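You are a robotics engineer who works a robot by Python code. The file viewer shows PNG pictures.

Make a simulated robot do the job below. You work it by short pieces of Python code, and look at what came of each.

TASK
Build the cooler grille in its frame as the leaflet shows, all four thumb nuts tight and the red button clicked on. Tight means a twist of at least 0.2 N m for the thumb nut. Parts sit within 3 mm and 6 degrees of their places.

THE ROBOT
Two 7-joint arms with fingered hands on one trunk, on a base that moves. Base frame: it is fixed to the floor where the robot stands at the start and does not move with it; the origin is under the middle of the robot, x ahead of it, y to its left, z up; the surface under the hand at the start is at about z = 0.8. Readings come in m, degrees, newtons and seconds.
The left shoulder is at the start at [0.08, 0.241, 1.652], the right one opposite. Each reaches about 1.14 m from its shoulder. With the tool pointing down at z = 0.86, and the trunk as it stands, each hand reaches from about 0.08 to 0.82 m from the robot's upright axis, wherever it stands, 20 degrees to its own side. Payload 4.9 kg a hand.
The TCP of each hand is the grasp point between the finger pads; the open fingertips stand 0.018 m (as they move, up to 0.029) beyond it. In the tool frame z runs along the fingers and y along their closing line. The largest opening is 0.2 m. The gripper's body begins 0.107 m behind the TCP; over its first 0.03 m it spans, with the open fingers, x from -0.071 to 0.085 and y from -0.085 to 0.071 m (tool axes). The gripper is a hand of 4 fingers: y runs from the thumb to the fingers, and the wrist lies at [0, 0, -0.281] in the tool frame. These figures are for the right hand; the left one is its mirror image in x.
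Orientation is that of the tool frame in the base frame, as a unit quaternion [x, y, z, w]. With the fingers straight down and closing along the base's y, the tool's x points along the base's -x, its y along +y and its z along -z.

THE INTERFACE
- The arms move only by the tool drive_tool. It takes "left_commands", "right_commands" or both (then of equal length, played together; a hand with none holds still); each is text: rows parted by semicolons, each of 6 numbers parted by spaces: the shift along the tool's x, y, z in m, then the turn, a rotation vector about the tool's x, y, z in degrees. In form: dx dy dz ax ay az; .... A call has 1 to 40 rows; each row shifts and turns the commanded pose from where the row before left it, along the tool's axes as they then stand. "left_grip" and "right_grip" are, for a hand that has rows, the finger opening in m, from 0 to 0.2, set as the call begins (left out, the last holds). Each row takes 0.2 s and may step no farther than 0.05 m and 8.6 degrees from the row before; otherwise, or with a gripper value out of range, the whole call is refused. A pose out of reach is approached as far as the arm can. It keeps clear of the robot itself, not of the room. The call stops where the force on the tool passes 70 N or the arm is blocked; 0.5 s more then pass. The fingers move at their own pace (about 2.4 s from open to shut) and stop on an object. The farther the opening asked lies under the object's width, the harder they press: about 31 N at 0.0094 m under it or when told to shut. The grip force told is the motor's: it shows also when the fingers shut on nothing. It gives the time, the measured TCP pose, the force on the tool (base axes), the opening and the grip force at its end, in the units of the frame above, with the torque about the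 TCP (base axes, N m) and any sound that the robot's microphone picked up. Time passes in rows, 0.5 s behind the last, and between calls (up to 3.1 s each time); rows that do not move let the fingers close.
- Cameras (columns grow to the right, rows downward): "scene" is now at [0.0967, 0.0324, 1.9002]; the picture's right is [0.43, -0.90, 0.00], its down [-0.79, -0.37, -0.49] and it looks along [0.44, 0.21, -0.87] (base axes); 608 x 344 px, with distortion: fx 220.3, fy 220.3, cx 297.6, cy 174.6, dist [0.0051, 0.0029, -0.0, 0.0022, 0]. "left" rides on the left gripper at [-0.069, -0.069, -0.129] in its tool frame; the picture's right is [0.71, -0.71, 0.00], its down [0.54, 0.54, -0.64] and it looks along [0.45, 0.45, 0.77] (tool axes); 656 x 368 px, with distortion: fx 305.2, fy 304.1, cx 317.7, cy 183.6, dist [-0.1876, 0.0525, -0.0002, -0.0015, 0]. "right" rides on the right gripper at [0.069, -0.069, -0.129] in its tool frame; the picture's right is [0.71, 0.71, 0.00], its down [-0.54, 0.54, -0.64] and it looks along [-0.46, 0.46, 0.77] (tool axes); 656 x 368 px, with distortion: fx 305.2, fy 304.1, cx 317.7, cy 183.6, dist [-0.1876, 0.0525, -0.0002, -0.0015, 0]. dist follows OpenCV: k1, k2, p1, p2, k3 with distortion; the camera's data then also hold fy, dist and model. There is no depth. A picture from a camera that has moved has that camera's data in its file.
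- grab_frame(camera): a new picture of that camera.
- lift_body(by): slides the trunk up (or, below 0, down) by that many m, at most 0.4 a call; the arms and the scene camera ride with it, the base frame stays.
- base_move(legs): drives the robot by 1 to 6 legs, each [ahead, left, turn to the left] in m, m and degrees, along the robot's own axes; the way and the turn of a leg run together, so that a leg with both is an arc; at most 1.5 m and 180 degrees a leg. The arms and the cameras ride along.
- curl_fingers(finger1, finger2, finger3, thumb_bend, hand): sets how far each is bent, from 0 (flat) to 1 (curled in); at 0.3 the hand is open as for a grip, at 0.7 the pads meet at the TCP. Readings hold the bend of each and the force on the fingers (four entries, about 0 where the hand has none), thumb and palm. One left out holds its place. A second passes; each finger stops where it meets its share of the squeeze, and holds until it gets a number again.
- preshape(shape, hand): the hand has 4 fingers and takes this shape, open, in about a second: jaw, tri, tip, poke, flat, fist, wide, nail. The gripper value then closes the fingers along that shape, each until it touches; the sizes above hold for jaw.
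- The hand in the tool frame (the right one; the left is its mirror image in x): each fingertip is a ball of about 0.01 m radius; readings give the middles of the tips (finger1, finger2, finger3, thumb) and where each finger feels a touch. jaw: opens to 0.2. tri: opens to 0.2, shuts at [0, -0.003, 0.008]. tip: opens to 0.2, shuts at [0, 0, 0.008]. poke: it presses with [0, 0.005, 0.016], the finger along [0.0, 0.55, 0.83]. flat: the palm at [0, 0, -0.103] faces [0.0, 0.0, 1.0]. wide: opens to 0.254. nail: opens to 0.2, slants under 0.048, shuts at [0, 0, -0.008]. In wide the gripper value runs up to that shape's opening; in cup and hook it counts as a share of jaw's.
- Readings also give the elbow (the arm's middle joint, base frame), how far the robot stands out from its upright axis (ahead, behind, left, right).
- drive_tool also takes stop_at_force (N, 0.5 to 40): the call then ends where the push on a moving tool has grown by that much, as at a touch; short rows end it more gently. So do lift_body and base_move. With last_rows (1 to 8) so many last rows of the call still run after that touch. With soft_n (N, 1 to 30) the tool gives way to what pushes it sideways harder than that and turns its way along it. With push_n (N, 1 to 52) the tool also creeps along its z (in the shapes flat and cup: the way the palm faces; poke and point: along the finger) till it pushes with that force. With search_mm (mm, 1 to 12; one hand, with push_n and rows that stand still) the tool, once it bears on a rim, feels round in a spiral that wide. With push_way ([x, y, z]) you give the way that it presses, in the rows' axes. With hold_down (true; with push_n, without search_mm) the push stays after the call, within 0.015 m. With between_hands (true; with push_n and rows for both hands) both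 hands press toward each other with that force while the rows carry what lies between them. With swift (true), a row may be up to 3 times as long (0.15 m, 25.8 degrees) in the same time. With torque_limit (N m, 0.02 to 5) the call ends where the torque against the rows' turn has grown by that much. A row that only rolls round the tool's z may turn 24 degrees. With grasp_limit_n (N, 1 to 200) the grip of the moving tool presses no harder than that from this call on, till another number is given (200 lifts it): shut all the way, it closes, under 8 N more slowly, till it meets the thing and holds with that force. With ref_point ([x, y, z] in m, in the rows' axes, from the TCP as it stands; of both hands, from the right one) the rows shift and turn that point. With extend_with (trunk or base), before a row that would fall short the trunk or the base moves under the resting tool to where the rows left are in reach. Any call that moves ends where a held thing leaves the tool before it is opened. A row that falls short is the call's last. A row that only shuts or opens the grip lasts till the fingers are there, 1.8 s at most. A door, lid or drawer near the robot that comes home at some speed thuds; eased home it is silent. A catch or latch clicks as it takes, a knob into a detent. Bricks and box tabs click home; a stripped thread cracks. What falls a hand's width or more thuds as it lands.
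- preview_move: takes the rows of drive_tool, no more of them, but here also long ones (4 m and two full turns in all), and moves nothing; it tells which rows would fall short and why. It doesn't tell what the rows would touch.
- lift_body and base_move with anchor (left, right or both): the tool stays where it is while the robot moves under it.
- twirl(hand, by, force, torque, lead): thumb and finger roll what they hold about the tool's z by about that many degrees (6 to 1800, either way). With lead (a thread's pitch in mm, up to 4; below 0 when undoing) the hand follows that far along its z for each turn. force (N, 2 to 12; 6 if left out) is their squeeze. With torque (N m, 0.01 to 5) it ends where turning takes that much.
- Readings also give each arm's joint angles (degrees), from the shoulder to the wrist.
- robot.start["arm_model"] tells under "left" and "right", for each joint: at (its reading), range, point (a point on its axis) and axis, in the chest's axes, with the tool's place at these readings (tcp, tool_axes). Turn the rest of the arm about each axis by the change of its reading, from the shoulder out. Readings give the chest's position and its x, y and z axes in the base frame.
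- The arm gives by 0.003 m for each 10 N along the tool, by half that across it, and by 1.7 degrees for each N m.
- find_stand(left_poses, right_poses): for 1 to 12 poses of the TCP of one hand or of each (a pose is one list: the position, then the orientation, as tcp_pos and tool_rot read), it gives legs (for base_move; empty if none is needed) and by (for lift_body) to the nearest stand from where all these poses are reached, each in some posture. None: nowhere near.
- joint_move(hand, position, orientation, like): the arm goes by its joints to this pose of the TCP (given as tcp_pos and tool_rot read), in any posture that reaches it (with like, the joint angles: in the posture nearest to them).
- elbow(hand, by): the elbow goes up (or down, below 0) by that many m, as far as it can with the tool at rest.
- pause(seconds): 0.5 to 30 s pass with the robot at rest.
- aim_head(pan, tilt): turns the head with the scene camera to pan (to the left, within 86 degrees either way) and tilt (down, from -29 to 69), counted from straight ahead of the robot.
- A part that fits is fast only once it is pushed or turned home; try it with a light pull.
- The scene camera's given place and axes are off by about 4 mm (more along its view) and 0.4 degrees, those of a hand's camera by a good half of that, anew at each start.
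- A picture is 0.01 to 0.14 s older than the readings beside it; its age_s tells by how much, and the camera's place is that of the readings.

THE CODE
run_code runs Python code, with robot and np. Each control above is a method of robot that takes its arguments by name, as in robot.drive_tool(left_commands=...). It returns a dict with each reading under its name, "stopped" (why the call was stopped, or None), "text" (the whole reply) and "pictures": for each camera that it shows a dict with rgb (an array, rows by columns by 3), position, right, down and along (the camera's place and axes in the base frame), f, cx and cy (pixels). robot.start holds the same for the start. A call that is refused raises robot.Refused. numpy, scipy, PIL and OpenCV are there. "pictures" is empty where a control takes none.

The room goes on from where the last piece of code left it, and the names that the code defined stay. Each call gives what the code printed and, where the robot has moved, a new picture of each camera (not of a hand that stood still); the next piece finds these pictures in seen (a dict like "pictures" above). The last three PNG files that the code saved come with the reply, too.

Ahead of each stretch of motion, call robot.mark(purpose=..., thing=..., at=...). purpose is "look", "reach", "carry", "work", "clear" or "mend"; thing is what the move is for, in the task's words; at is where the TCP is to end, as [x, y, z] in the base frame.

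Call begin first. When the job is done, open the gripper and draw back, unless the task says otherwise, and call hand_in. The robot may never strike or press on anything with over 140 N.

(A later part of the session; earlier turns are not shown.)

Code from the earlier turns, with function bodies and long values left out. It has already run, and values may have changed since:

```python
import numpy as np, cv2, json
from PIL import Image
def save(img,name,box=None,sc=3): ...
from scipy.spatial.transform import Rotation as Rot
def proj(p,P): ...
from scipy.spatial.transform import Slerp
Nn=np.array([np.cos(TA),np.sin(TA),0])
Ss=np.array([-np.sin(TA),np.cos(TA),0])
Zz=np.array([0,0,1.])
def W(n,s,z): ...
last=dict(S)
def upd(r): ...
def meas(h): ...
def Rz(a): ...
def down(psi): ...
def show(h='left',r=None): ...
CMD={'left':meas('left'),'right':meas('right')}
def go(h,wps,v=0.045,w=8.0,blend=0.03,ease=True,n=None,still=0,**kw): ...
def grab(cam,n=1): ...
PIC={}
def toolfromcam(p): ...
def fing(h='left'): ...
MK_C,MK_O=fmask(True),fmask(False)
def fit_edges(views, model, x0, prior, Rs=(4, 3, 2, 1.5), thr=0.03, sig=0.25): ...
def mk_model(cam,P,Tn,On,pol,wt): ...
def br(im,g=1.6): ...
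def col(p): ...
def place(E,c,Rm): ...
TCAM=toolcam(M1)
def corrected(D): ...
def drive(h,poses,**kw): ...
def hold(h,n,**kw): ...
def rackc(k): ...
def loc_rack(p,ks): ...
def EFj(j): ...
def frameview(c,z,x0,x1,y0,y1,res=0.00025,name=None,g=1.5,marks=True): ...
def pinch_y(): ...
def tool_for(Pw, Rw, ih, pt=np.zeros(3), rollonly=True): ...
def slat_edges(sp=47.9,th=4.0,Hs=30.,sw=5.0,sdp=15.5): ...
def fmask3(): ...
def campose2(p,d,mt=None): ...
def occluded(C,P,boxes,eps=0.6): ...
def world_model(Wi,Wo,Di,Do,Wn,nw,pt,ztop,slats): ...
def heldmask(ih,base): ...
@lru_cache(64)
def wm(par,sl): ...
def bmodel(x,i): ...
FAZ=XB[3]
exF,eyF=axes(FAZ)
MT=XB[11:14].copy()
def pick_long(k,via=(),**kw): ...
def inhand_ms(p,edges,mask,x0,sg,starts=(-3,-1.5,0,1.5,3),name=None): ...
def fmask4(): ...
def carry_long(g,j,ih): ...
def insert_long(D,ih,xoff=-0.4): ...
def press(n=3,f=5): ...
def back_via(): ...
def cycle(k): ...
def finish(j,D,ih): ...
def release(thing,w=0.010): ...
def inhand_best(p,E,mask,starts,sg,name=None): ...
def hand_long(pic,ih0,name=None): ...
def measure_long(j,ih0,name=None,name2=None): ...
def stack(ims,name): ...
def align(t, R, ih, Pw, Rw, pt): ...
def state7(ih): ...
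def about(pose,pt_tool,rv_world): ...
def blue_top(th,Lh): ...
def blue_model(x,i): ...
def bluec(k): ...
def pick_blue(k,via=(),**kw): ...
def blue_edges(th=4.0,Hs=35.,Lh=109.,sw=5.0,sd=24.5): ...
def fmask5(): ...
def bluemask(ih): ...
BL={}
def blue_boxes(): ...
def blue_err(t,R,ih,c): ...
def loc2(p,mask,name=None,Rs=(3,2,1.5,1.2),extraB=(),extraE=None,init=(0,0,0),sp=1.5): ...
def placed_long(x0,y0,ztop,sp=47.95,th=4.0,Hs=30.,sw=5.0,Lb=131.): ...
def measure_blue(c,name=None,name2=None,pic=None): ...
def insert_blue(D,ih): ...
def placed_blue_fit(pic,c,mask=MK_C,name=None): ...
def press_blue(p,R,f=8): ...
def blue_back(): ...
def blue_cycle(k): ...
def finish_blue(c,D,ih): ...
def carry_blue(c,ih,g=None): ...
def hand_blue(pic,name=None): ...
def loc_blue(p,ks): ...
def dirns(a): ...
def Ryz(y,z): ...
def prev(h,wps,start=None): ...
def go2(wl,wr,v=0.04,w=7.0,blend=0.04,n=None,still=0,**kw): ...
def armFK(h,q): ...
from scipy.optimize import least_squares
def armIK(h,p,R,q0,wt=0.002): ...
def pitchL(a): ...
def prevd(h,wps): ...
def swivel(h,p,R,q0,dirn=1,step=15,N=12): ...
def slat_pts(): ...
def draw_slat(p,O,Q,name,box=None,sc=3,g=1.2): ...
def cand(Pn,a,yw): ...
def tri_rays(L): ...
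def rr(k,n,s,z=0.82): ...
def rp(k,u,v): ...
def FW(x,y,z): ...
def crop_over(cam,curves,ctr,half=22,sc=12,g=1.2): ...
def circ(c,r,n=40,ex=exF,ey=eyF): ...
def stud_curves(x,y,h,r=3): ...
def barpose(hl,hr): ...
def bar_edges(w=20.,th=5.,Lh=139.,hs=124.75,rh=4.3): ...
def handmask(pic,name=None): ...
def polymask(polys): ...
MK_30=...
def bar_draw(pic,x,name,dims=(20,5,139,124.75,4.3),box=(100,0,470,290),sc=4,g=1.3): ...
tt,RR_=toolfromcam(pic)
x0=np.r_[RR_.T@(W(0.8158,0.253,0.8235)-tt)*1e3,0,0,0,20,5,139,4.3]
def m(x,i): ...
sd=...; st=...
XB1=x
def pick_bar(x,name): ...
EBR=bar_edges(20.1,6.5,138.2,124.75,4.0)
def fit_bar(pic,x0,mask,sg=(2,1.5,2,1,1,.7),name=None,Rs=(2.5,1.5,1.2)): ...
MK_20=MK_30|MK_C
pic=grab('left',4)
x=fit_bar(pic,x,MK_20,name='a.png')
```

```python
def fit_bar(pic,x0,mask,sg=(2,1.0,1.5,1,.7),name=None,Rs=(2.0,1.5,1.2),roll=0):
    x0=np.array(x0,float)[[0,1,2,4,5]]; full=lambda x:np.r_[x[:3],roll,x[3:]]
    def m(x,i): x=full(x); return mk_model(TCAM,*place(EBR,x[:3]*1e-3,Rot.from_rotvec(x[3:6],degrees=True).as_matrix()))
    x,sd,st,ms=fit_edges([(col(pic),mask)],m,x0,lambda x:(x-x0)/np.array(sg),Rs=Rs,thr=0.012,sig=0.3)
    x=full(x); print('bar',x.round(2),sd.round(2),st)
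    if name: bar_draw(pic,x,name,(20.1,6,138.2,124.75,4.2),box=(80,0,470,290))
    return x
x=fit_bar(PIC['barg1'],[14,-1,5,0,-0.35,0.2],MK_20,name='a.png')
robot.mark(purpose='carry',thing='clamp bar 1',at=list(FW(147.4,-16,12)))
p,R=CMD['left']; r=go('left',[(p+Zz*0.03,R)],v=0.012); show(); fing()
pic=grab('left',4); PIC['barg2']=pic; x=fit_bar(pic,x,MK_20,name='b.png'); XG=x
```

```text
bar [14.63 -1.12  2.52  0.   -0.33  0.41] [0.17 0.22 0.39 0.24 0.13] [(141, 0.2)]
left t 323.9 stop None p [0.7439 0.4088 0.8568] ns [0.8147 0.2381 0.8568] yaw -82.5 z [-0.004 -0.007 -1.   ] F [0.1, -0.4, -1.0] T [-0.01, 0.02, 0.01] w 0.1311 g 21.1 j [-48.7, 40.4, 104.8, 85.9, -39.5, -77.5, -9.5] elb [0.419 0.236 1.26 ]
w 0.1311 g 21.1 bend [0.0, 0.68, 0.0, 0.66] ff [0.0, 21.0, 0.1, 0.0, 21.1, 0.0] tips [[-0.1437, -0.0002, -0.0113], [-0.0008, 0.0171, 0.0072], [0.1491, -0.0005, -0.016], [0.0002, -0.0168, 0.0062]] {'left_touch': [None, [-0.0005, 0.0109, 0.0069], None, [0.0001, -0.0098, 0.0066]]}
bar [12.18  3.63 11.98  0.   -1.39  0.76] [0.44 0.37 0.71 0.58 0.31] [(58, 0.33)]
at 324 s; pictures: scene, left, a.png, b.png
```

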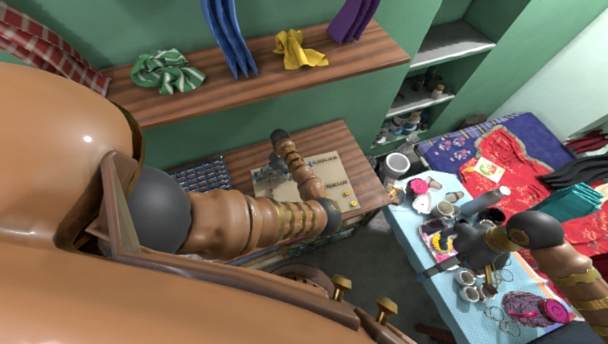

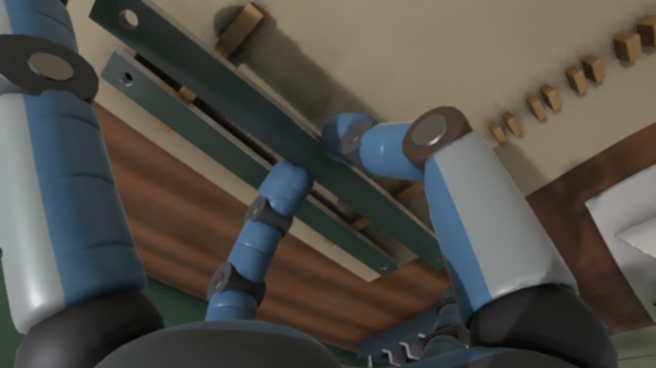

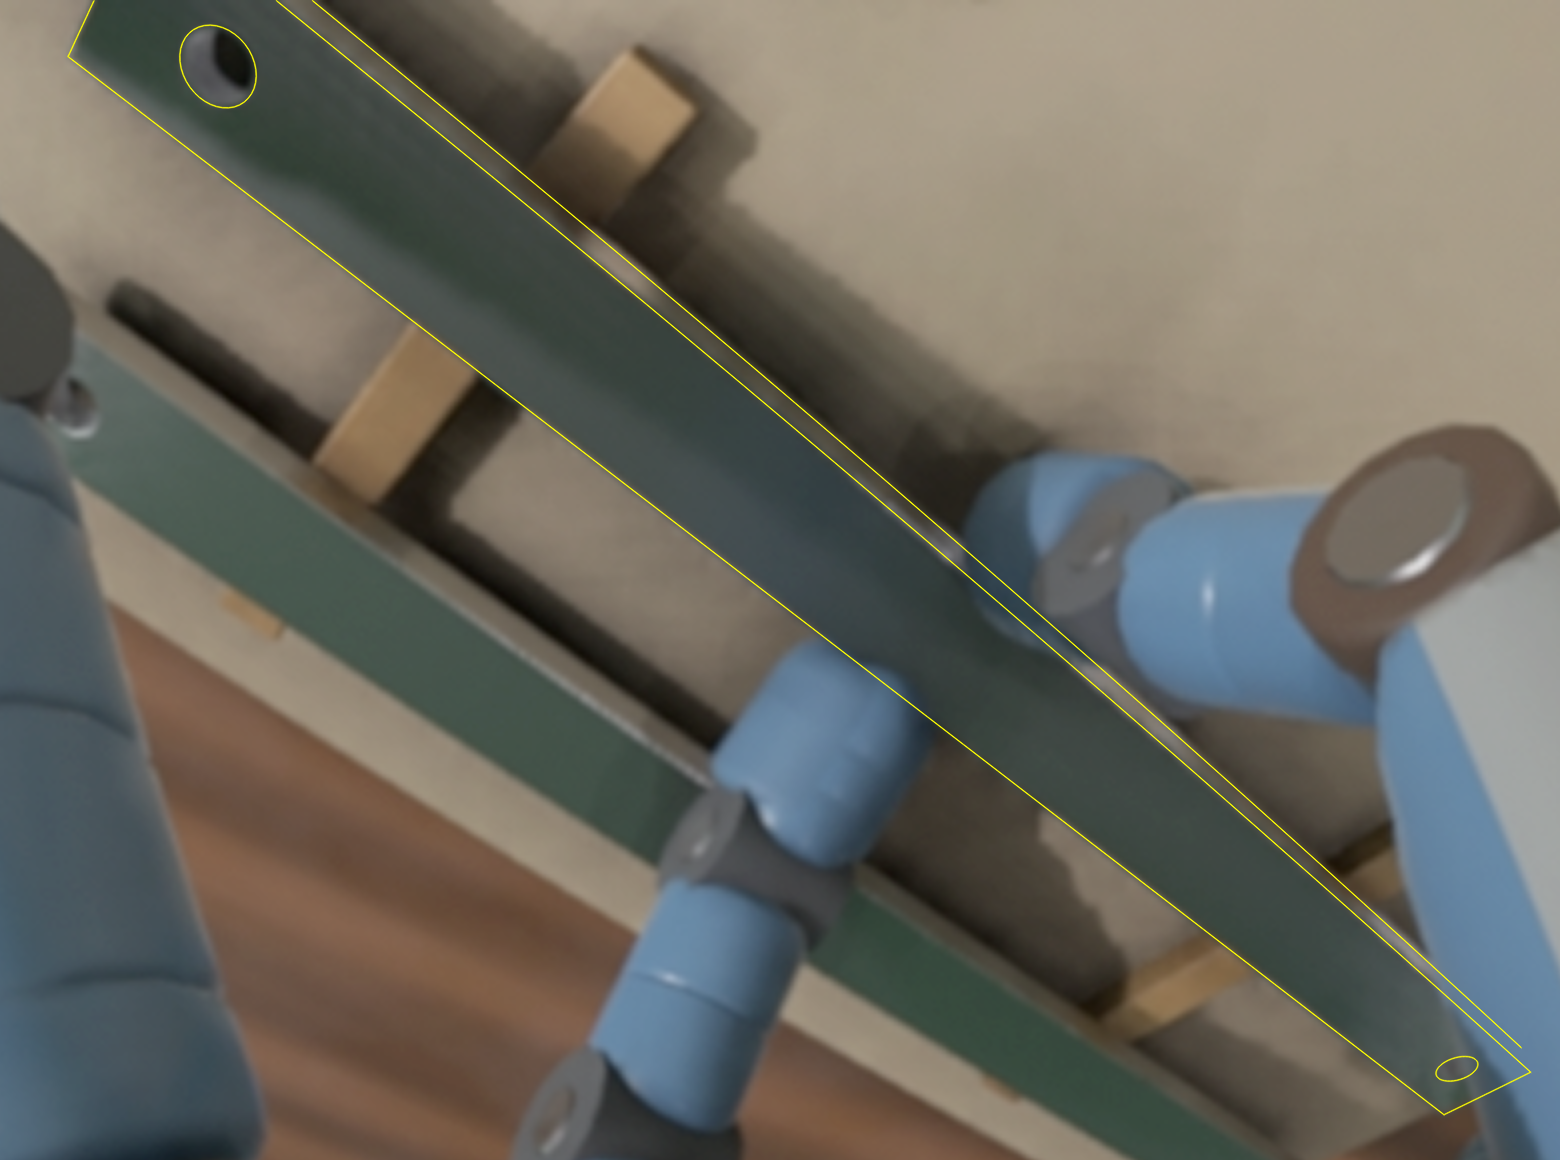

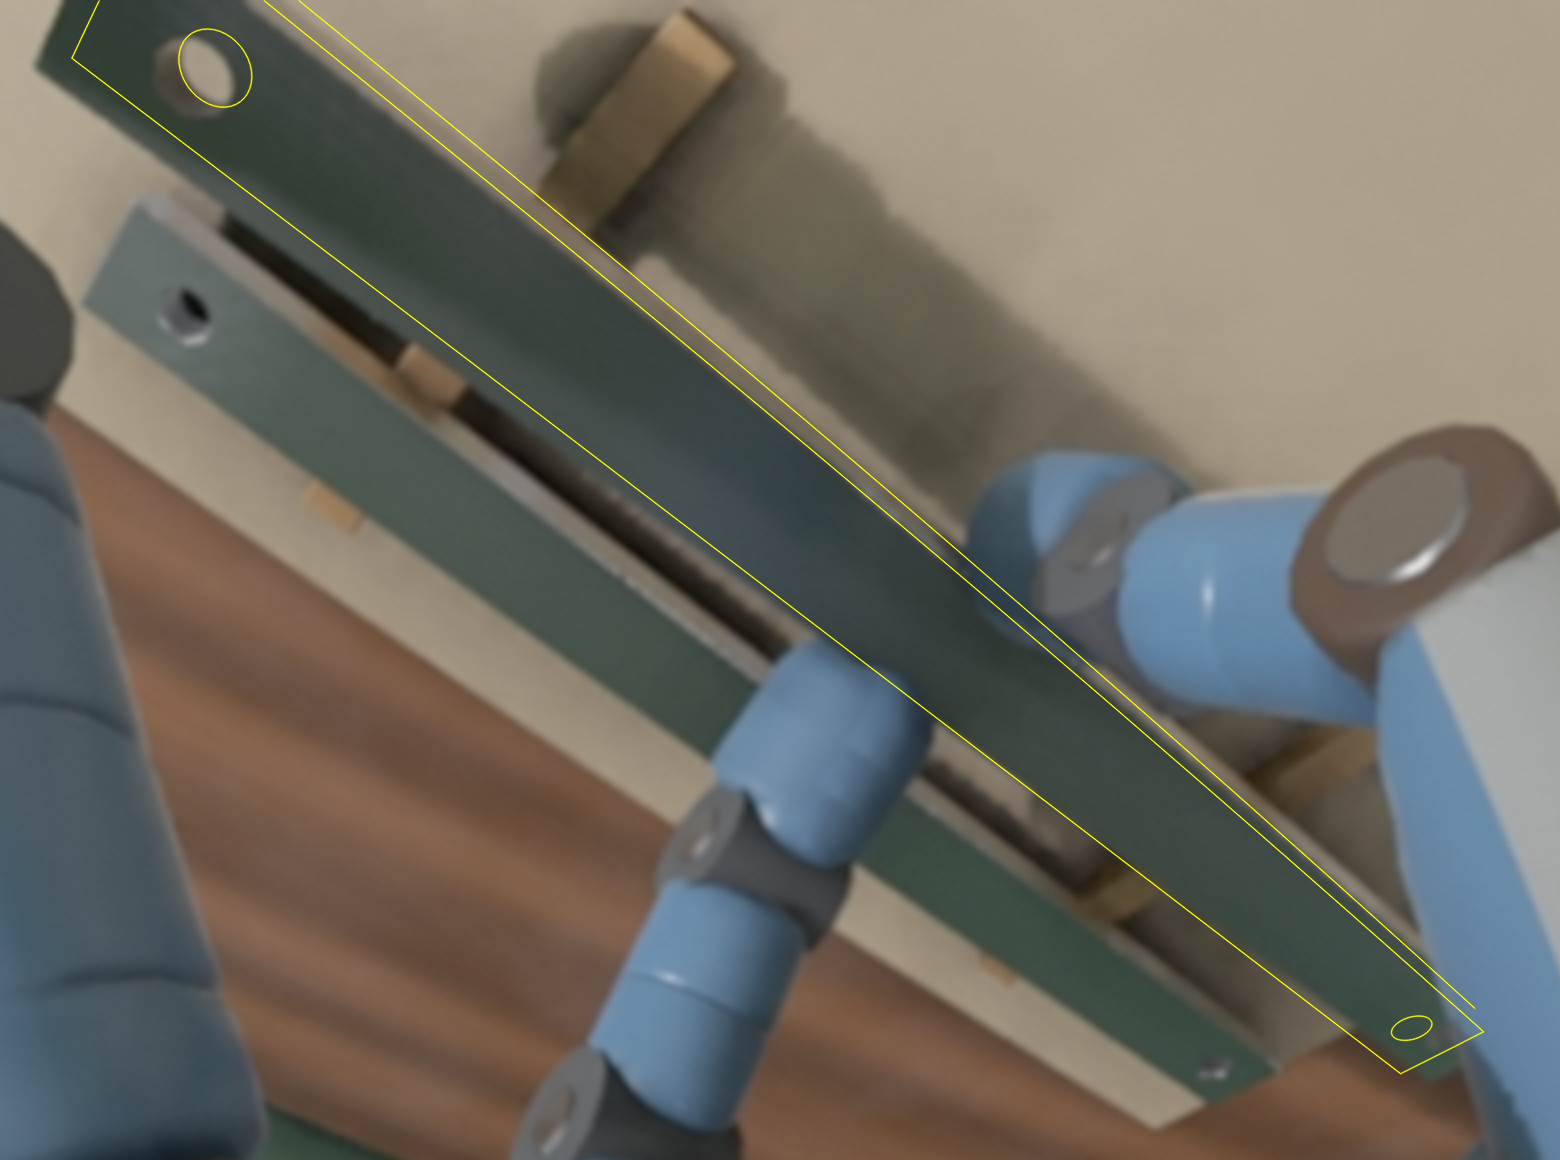

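```python
def fit_bar(pic,x0,mask,sg=(1.0,0.5,1.0,1,.3),name=None,Rs=(2.5,1.5,1.2),pitches=(0,),quiet=False):
    best=None; g=col(pic)
    for dp in pitches:
        xs=np.array(x0,float)[[0,1,2,4,5]]; xs[3]+=dp; xs[2]-=16*np.radians(dp); full=lambda x:np.r_[x[:3],0,x[3:]]
        def m(x,i): x=full(x); return mk_model(TCAM,*place(EBR,x[:3]*1e-3,Rot.from_rotvec(x[3:6],degrees=True).as_matrix()))
        x,sd,st,ms=fit_edges([(g,mask)],m,xs,lambda x:(x-xs)/np.array(sg),Rs=Rs,thr=0.012,sig=0.3)
        q,n,ok,wt=ms[0]; res=np.abs(((m(x,0)[0]-q)*n).sum(1)); sc=(np.exp(-(res/0.5)**2)*wt)[ok].sum()
        if not quiet: print('  ',dp,full(x).round(2),round(sc,1),st)
        if best is None or sc>best[0]: best=(sc,full(x),sd,st)
    sc,x,sd,st=best; print('bar',x.round(2),sd.round(2),st,round(sc,1))
    if name: bar_draw(pic,x,name,(20.1,6,138.2,124.75,4.2),box=(80,0,470,290))
    return x
XG0=np.array([14.63,-1.12,2.52,0,-0.33,0.41])
XG=fit_bar(PIC['barg2'],XG0,MK_20,name='b.png',pitches=(-1,-1.5,-2,-2.5,-3))
```

```text
-1 [14.85 -1.74  2.27  0.   -3.07  0.3 ] 78.3 [(142, 0.21)]
   -1.5 [14.84 -1.73  2.3   0.   -3.08  0.31] 76.2 [(141, 0.21)]
   -2 [14.85 -1.72  2.32  0.   -3.09  0.32] 77.1 [(142, 0.21)]
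   -2.5 [14.85 -1.7   2.35  0.   -3.11  0.33] 77.0 [(142, 0.22)]
   -3 [14.86 -1.68  2.38  0.   -3.14  0.34] 76.8 [(142, 0.22)]
bar [14.85 -1.74  2.27  0.   -3.07  0.3 ] [0.14 0.2  0.35 0.2  0.12] [(142, 0.21)] 78.3
at 324 s; pictures: b.png
```

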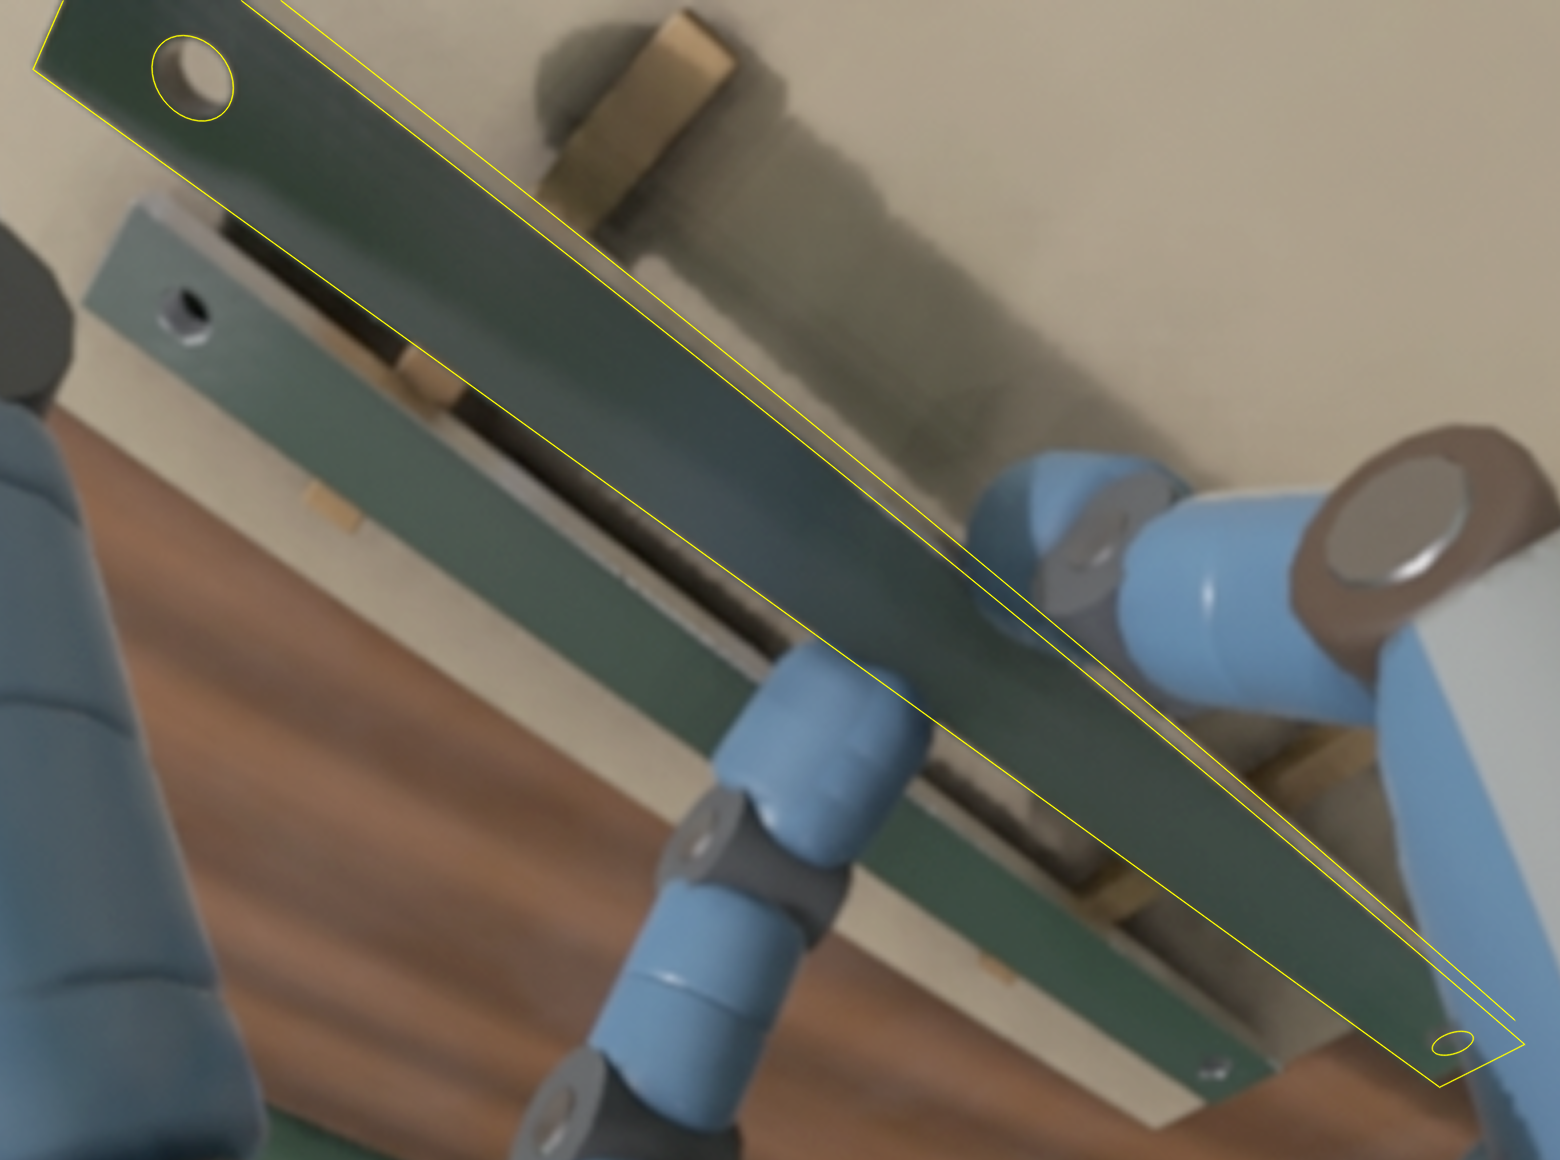

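```python
STUD={(-1,-1):(-147.7,-124.9),(-1,1):(-147.3,124.6),(1,-1):(147.4,-124.75),(1,1):(147.4,124.75)}
def bar_tool(ih,side,ztop):
    a,b=np.array(STUD[side,-1]),np.array(STUD[side,1]); c=(a+b)/2
    Rw=Rz(np.degrees(-(b[0]-a[0])/(b[1]-a[1])))@down(FAZ-180); Q=Rot.from_rotvec(ih[3:6],degrees=True).as_matrix(); R=Rw@Q.T
    return FW(c[0],c[1],ztop)-R@ih[:3]*1e-3,R
def carry_bar(ih,side):
    tg,Rf=bar_tool(ih,side,34); tg=tg+exF*0.0024-eyF*0.001
    p,R=CMD['left']; Rm_=Slerp([0,1],Rot.from_matrix([R,Rf]))(0.75).as_matrix()
    wps=[(p+Zz*0.04+Ss*0.02+Nn*0.01,R),(W(0.895,0.47,0.905),Rm_),(tg+Zz*0.035-Ss*0.02,Rf),(tg,Rf)] if side>0 else [(p+Zz*0.035+Ss*0.02+Nn*0.01,R),(tg+Zz*0.035-Ss*0.03,Rf),(tg,Rf)]
    print(prevd('left',wps))
    r=go('left',wps,v=0.04,w=7,blend=0.03); show(); fing(); assert not r['stopped']
carry_bar(XG,1)
pic=grab('left',4); PIC['barp1']=pic; save(br(pic['rgb'],1.2),'a.png',None,2)
XG=fit_bar(pic,XG,MK_20,name='b.png',pitches=(0,-1,-2,-3))
```

```text
(19, 'every row is in reach')
left t 329.3 stop None p [0.6979 0.9979 0.8612] ns [0.8973 0.8232 0.8612] yaw -165.4 z [ 0.057  0.011 -0.998] F [0.4, -0.1, 0.0] T [-0.03, 0.04, -0.03] w 0.1311 g 20.5 j [33.5, 25.8, 67.3, 74.5, -21.0, -83.4, -139.5] elb [0.606 0.517 1.213]
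w 0.1311 g 20.5 bend [0.0, 0.68, 0.0, 0.66] ff [0.0, 20.8, 0.0, 0.1, 20.8, 0.0] tips [[-0.1437, -0.0002, -0.0113], [-0.0008, 0.0171, 0.0072], [0.1491, -0.0005, -0.016], [0.0002, -0.0168, 0.0062]] {'left_touch': [None, [-0.0006, 0.0102, 0.0063], None, [-0.0004, -0.0102, 0.0073]]}
   0 [16.57 -2.92  0.51  0.   -5.1   0.38] 71.1 [(130, 0.2)]
   -1 [15.58 -2.82  0.64  0.   -5.08  0.36] 70.5 [(137, 0.22)]
   -2 [15.6  -2.81  0.64  0.   -5.1   0.38] 70.2 [(137, 0.22)]
   -3 [15.6  -2.76  0.74  0.   -5.16  0.41] 70.2 [(137, 0.23)]
bar [16.57 -2.92  0.51  0.   -5.1   0.38] [0.19 0.22 0.37 0.24 0.14] [(130, 0.2)] 71.1
at 329 s; pictures: scene, left, a.png, b.png
```

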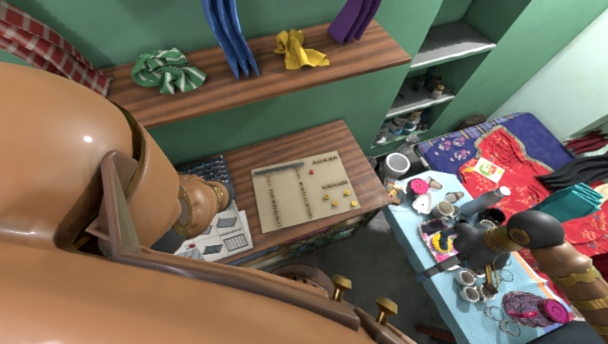

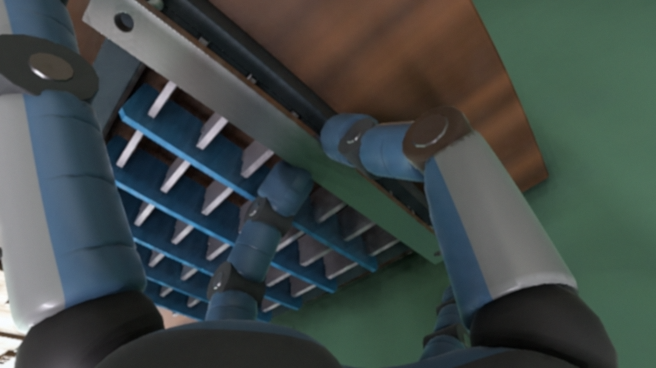

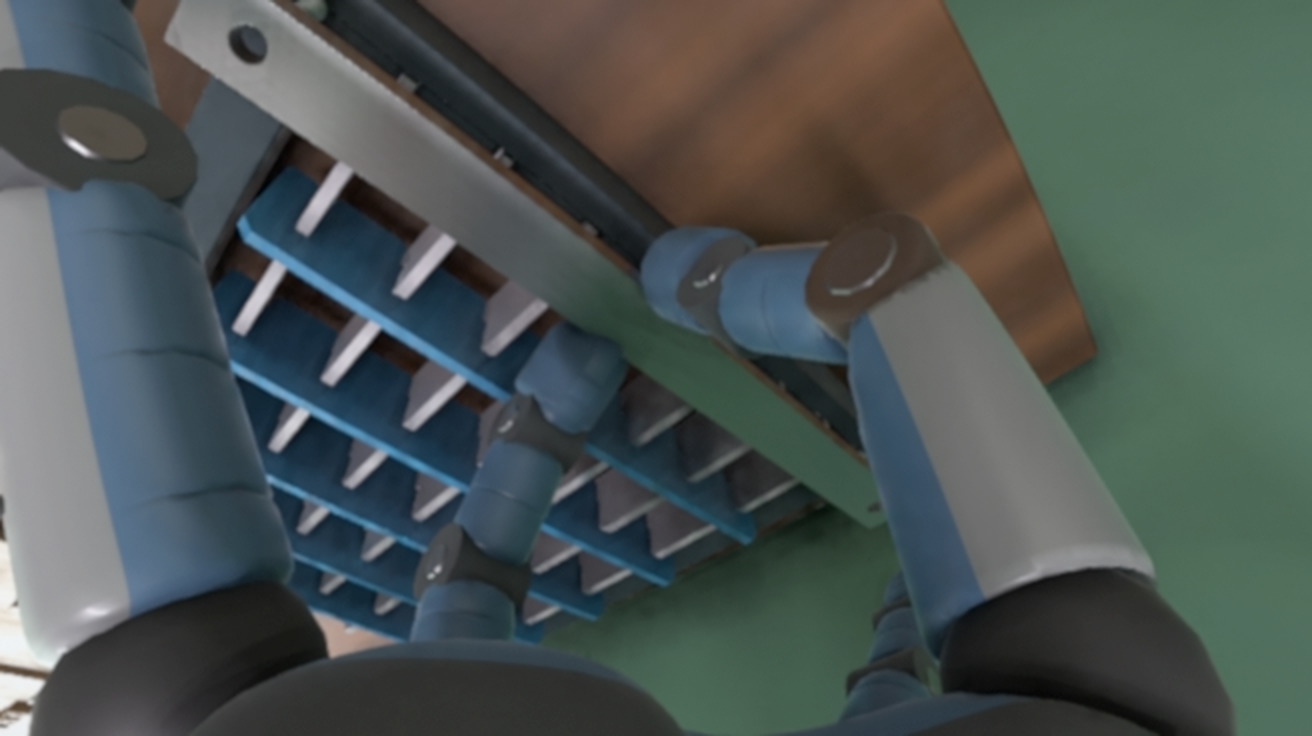

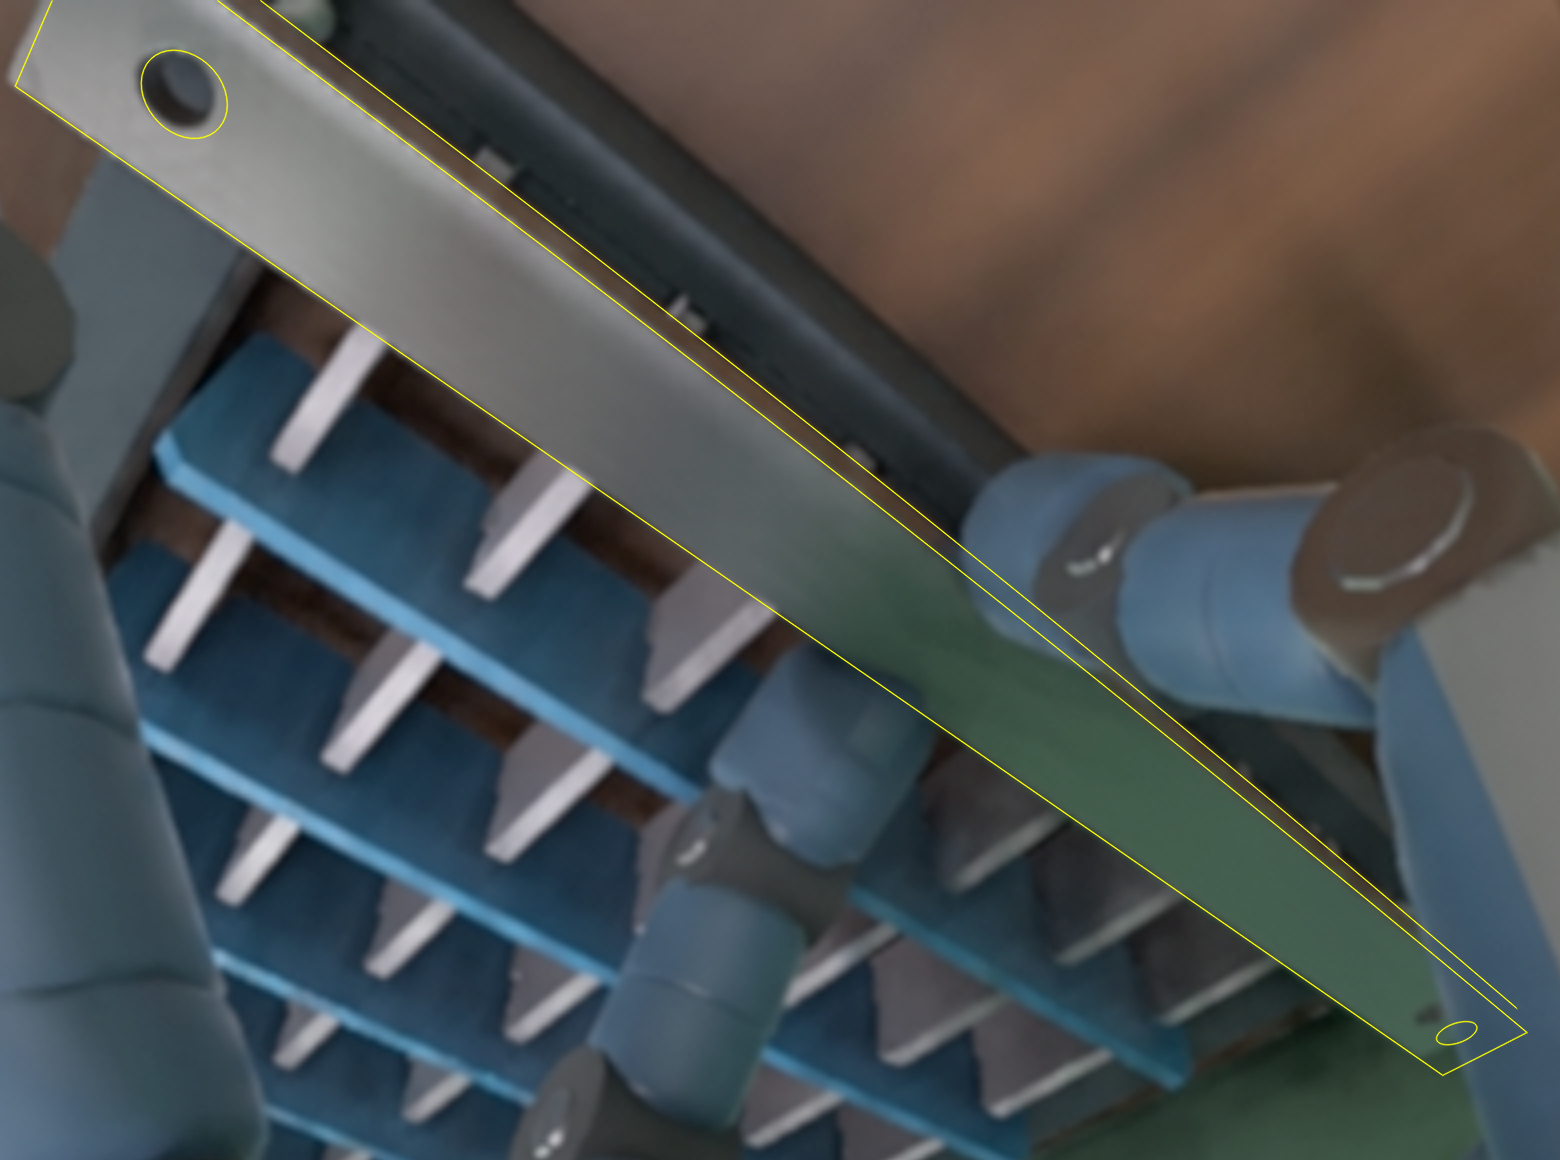

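```python
def fit_bar2(pic,x0,mask,pts,name=None):
    # pts: list of (own xyz mm, uv, sigma px)
    xs=np.array(x0,float)[[0,1,2,4,5]]; full=lambda x:np.r_[x[:3],0,x[3:]]
    Pm=np.array([a for a,b,c in pts],float); U=np.array([b for a,b,c in pts],float); S=np.array([c for a,b,c in pts],float)
    def pr(x):
        f=full(x); uv=proj(TCAM,(f[:3]+Rot.from_rotvec(f[3:6],degrees=True).apply(Pm))*1e-3)
        return np.r_[np.tile(((uv-U)/S[:,None]).ravel(),4),(x-xs)/np.array([1.5,0.7,2,3,.3])]
    x1=least_squares(pr,xs).x; print('points only',full(x1).round(2),(pr(x1)[:2*len(S)].reshape(-1,2)*S[:,None]).round(1).tolist())
    def m(x,i): x=full(x); return mk_model(TCAM,*place(EBR,x[:3]*1e-3,Rot.from_rotvec(x[3:6],degrees=True).as_matrix()))
    x,sd,st,ms=fit_edges([(col(pic),mask)],m,x1,pr,Rs=(1.5,1.2),thr=0.012,sig=0.4)
    x=full(x); print('bar',x.round(2),sd.round(2),st)
    if name: bar_draw(pic,x,name,(20.1,6,138.2,124.75,4.2),box=(80,0,470,290))
    return x
cv=lambda u,v:(u/4-0.5+80,v/4-0.5)
XG=fit_bar2(pic,[14.7,-1,4,0,-5,0.35],MK_20,[((-138.2,10,0),cv(8,80),0.6),((-124.75,0,0),cv(179,89),0.5),((138.2,10,0),cv(1417,1056),0.5),((124.75,0,0),cv(1431,1017),0.7)],'a.png')
def barmask(ih,base):
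    Q=Rot.from_rotvec(ih[3:6],degrees=True).as_matrix(); xs=np.linspace(-0.141,0.141,40); m=np.zeros((368,656),np.uint8)
    a=proj(TCAM,ih[:3]*1e-3+np.c_[xs,np.full(40,0.0115),np.full(40,0)]@Q.T); b=proj(TCAM,ih[:3]*1e-3+np.c_[xs,np.full(40,-0.0115),np.full(40,0.007)]@Q.T)
    cv2.fillPoly(m,[np.vstack([a,b[::-1]]).round().astype(np.int32)],1); return base|(m>0)
def blueE(zt=24.6):
    E=[]
    for c,x0 in BL.items():
        for y in np.arange(-104,105,8.):
            for sg in (-1,1): E.append((x0+sg*2.0,y,zt,0,1,0,sg,0,0,0,0.5))
    return np.array(E,float)
(t,R),x,sd,st=loc2(pic,barmask(XG,MK_20),'b.png',extraB=blue_boxes(),init=(1.0,-2.8,0)); print(x.round(2),sd[:6].round(2),st)
```

```text
points only [15.16 -0.86  4.03  0.   -6.09  1.01] [[0.2, -0.2], [-0.2, 0.2], [0.1, 0.2], [-0.0, -0.4]]
bar [15.82 -1.37  3.06  0.   -6.58  1.29] [0.15 0.12 0.2  0.12 0.07] [(141, 0.32)]
[ 0.76 -3.93  0.29 -0.07  0.1   0.1  -0.58  0.27  0.02  0.15 -0.04  0.13 -0.08  0.6   0.53  0.43  0.3   0.16  0.02 -0.05] [0.16 0.22 0.24 0.06 0.08 0.05] [(251, 0.37)]
at 329 s; pictures: a.png, b.png
```

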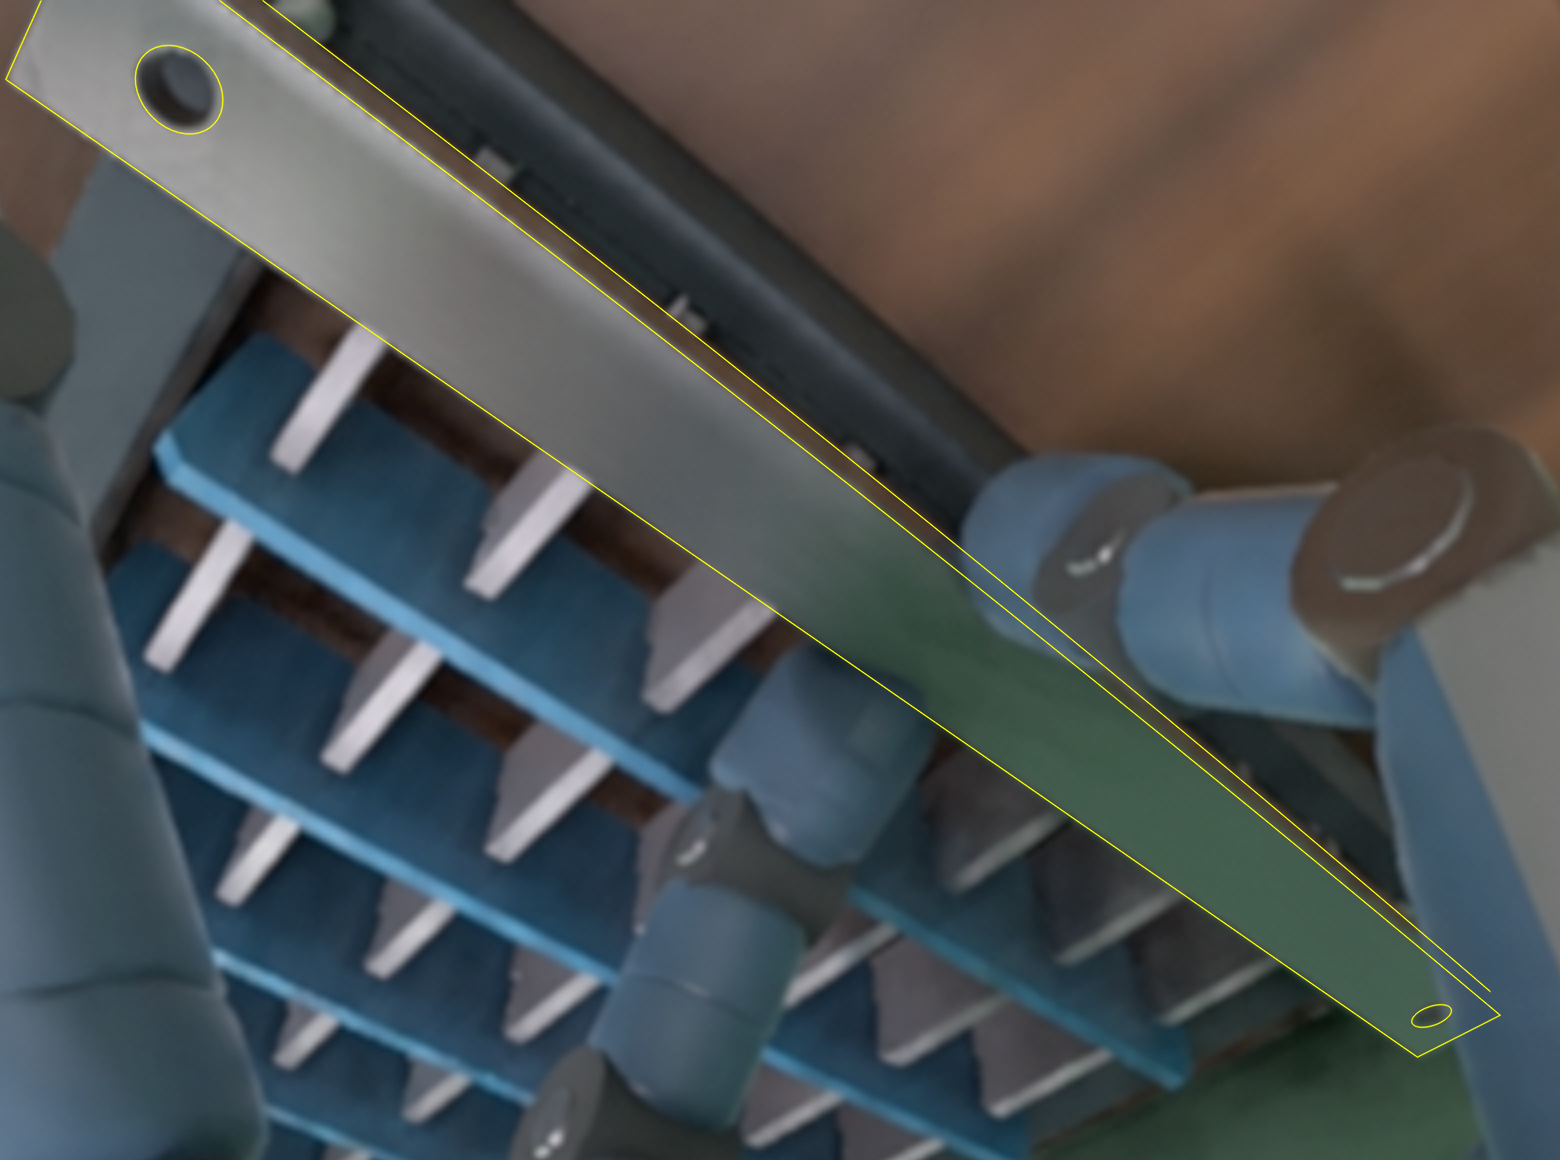

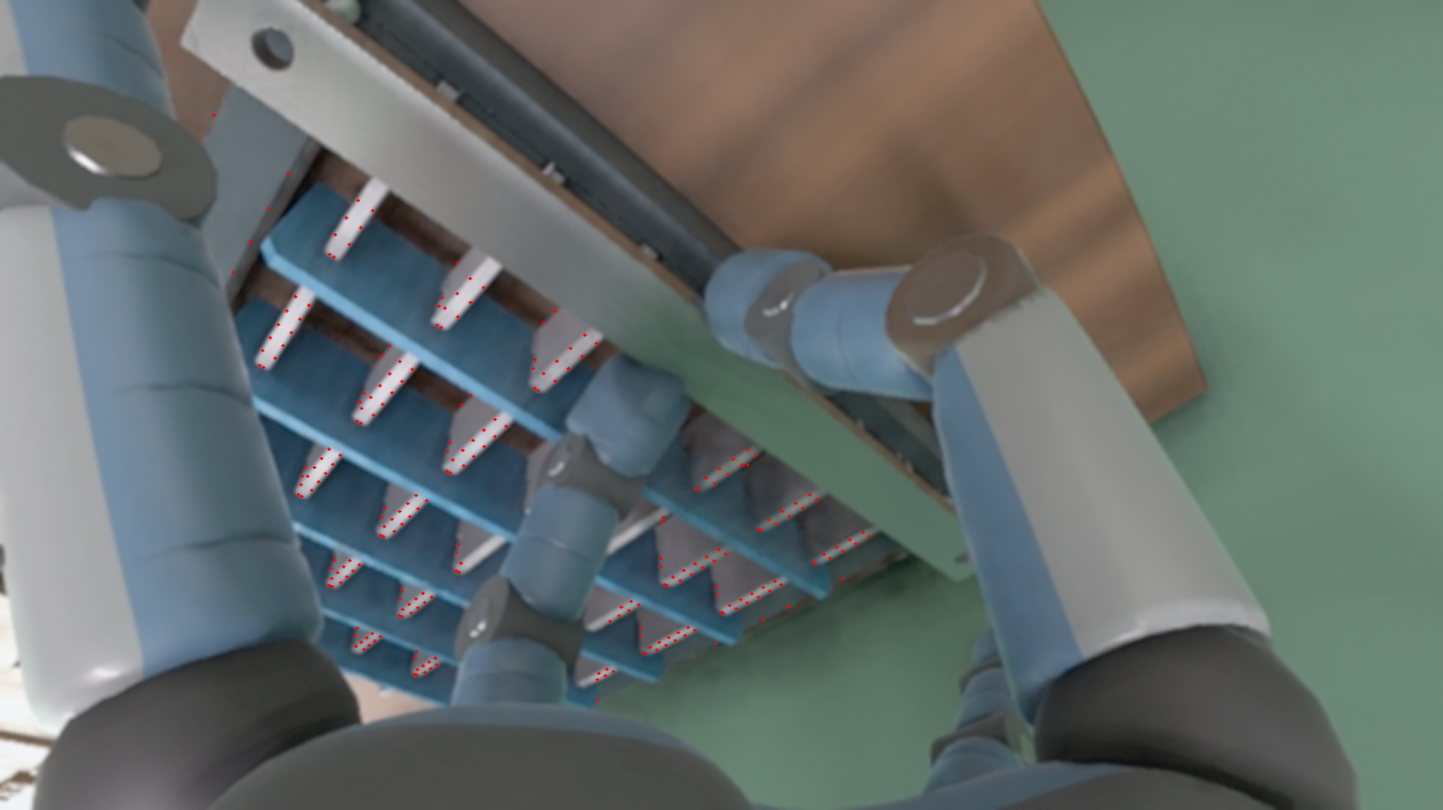

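```python
print(MT)
def zoom(pic,u,v,half=16,sc=12,g=1.3,stretch=True):
    src=np.pad(pic['rgb'].astype(float),((100,100),(100,100),(0,0)),mode='edge')[v-half+100:v+half+100,u-half+100:u+half+100]
    if stretch: lo,hi=np.percentile(src,1),np.percentile(src,99); src=(src-lo)/(hi-lo)*255
    im=cv2.resize(np.clip(src,0,255).astype(np.uint8),None,fx=sc,fy=sc,interpolation=cv2.INTER_CUBIC)
    for k in range(0,2*half,4):
        cv2.putText(im,str(u-half+k),(int((k+.5)*sc)-12,10),0,0.33,(255,255,0),1); cv2.putText(im,str(v-half+k),(0,int((k+.5)*sc)+4),0,0.33,(255,255,0),1)
        for l in range(0,2*half,4): cv2.drawMarker(im,(int((k+.5)*sc),int((l+.5)*sc)),(255,0,0),cv2.MARKER_CROSS,3,1)
    return im
rows=[]
for k,(a,b,c) in {'barg1':((134,16),(440,268),(100,14)),'barg2':((128,20),(438,264),(92,16)),'barp1':((124,22),(436,258),(86,20))}.items():
    rows.append(np.hstack([zoom(PIC[k],*a),zoom(PIC[k],*b),zoom(PIC[k],*c)]))
Image.fromarray(np.vstack(rows)).save('a.png')
Image.fromarray(np.hstack([zoom(PIC['barh1'],164,10),zoom(PIC['barh1'],434,238),zoom(PIC['barh1'],138,8)])).save('b.png')
```

```text
[ 0.22834415  0.13695795 -0.26425275]
at 329 s; pictures: a.png, b.png
```

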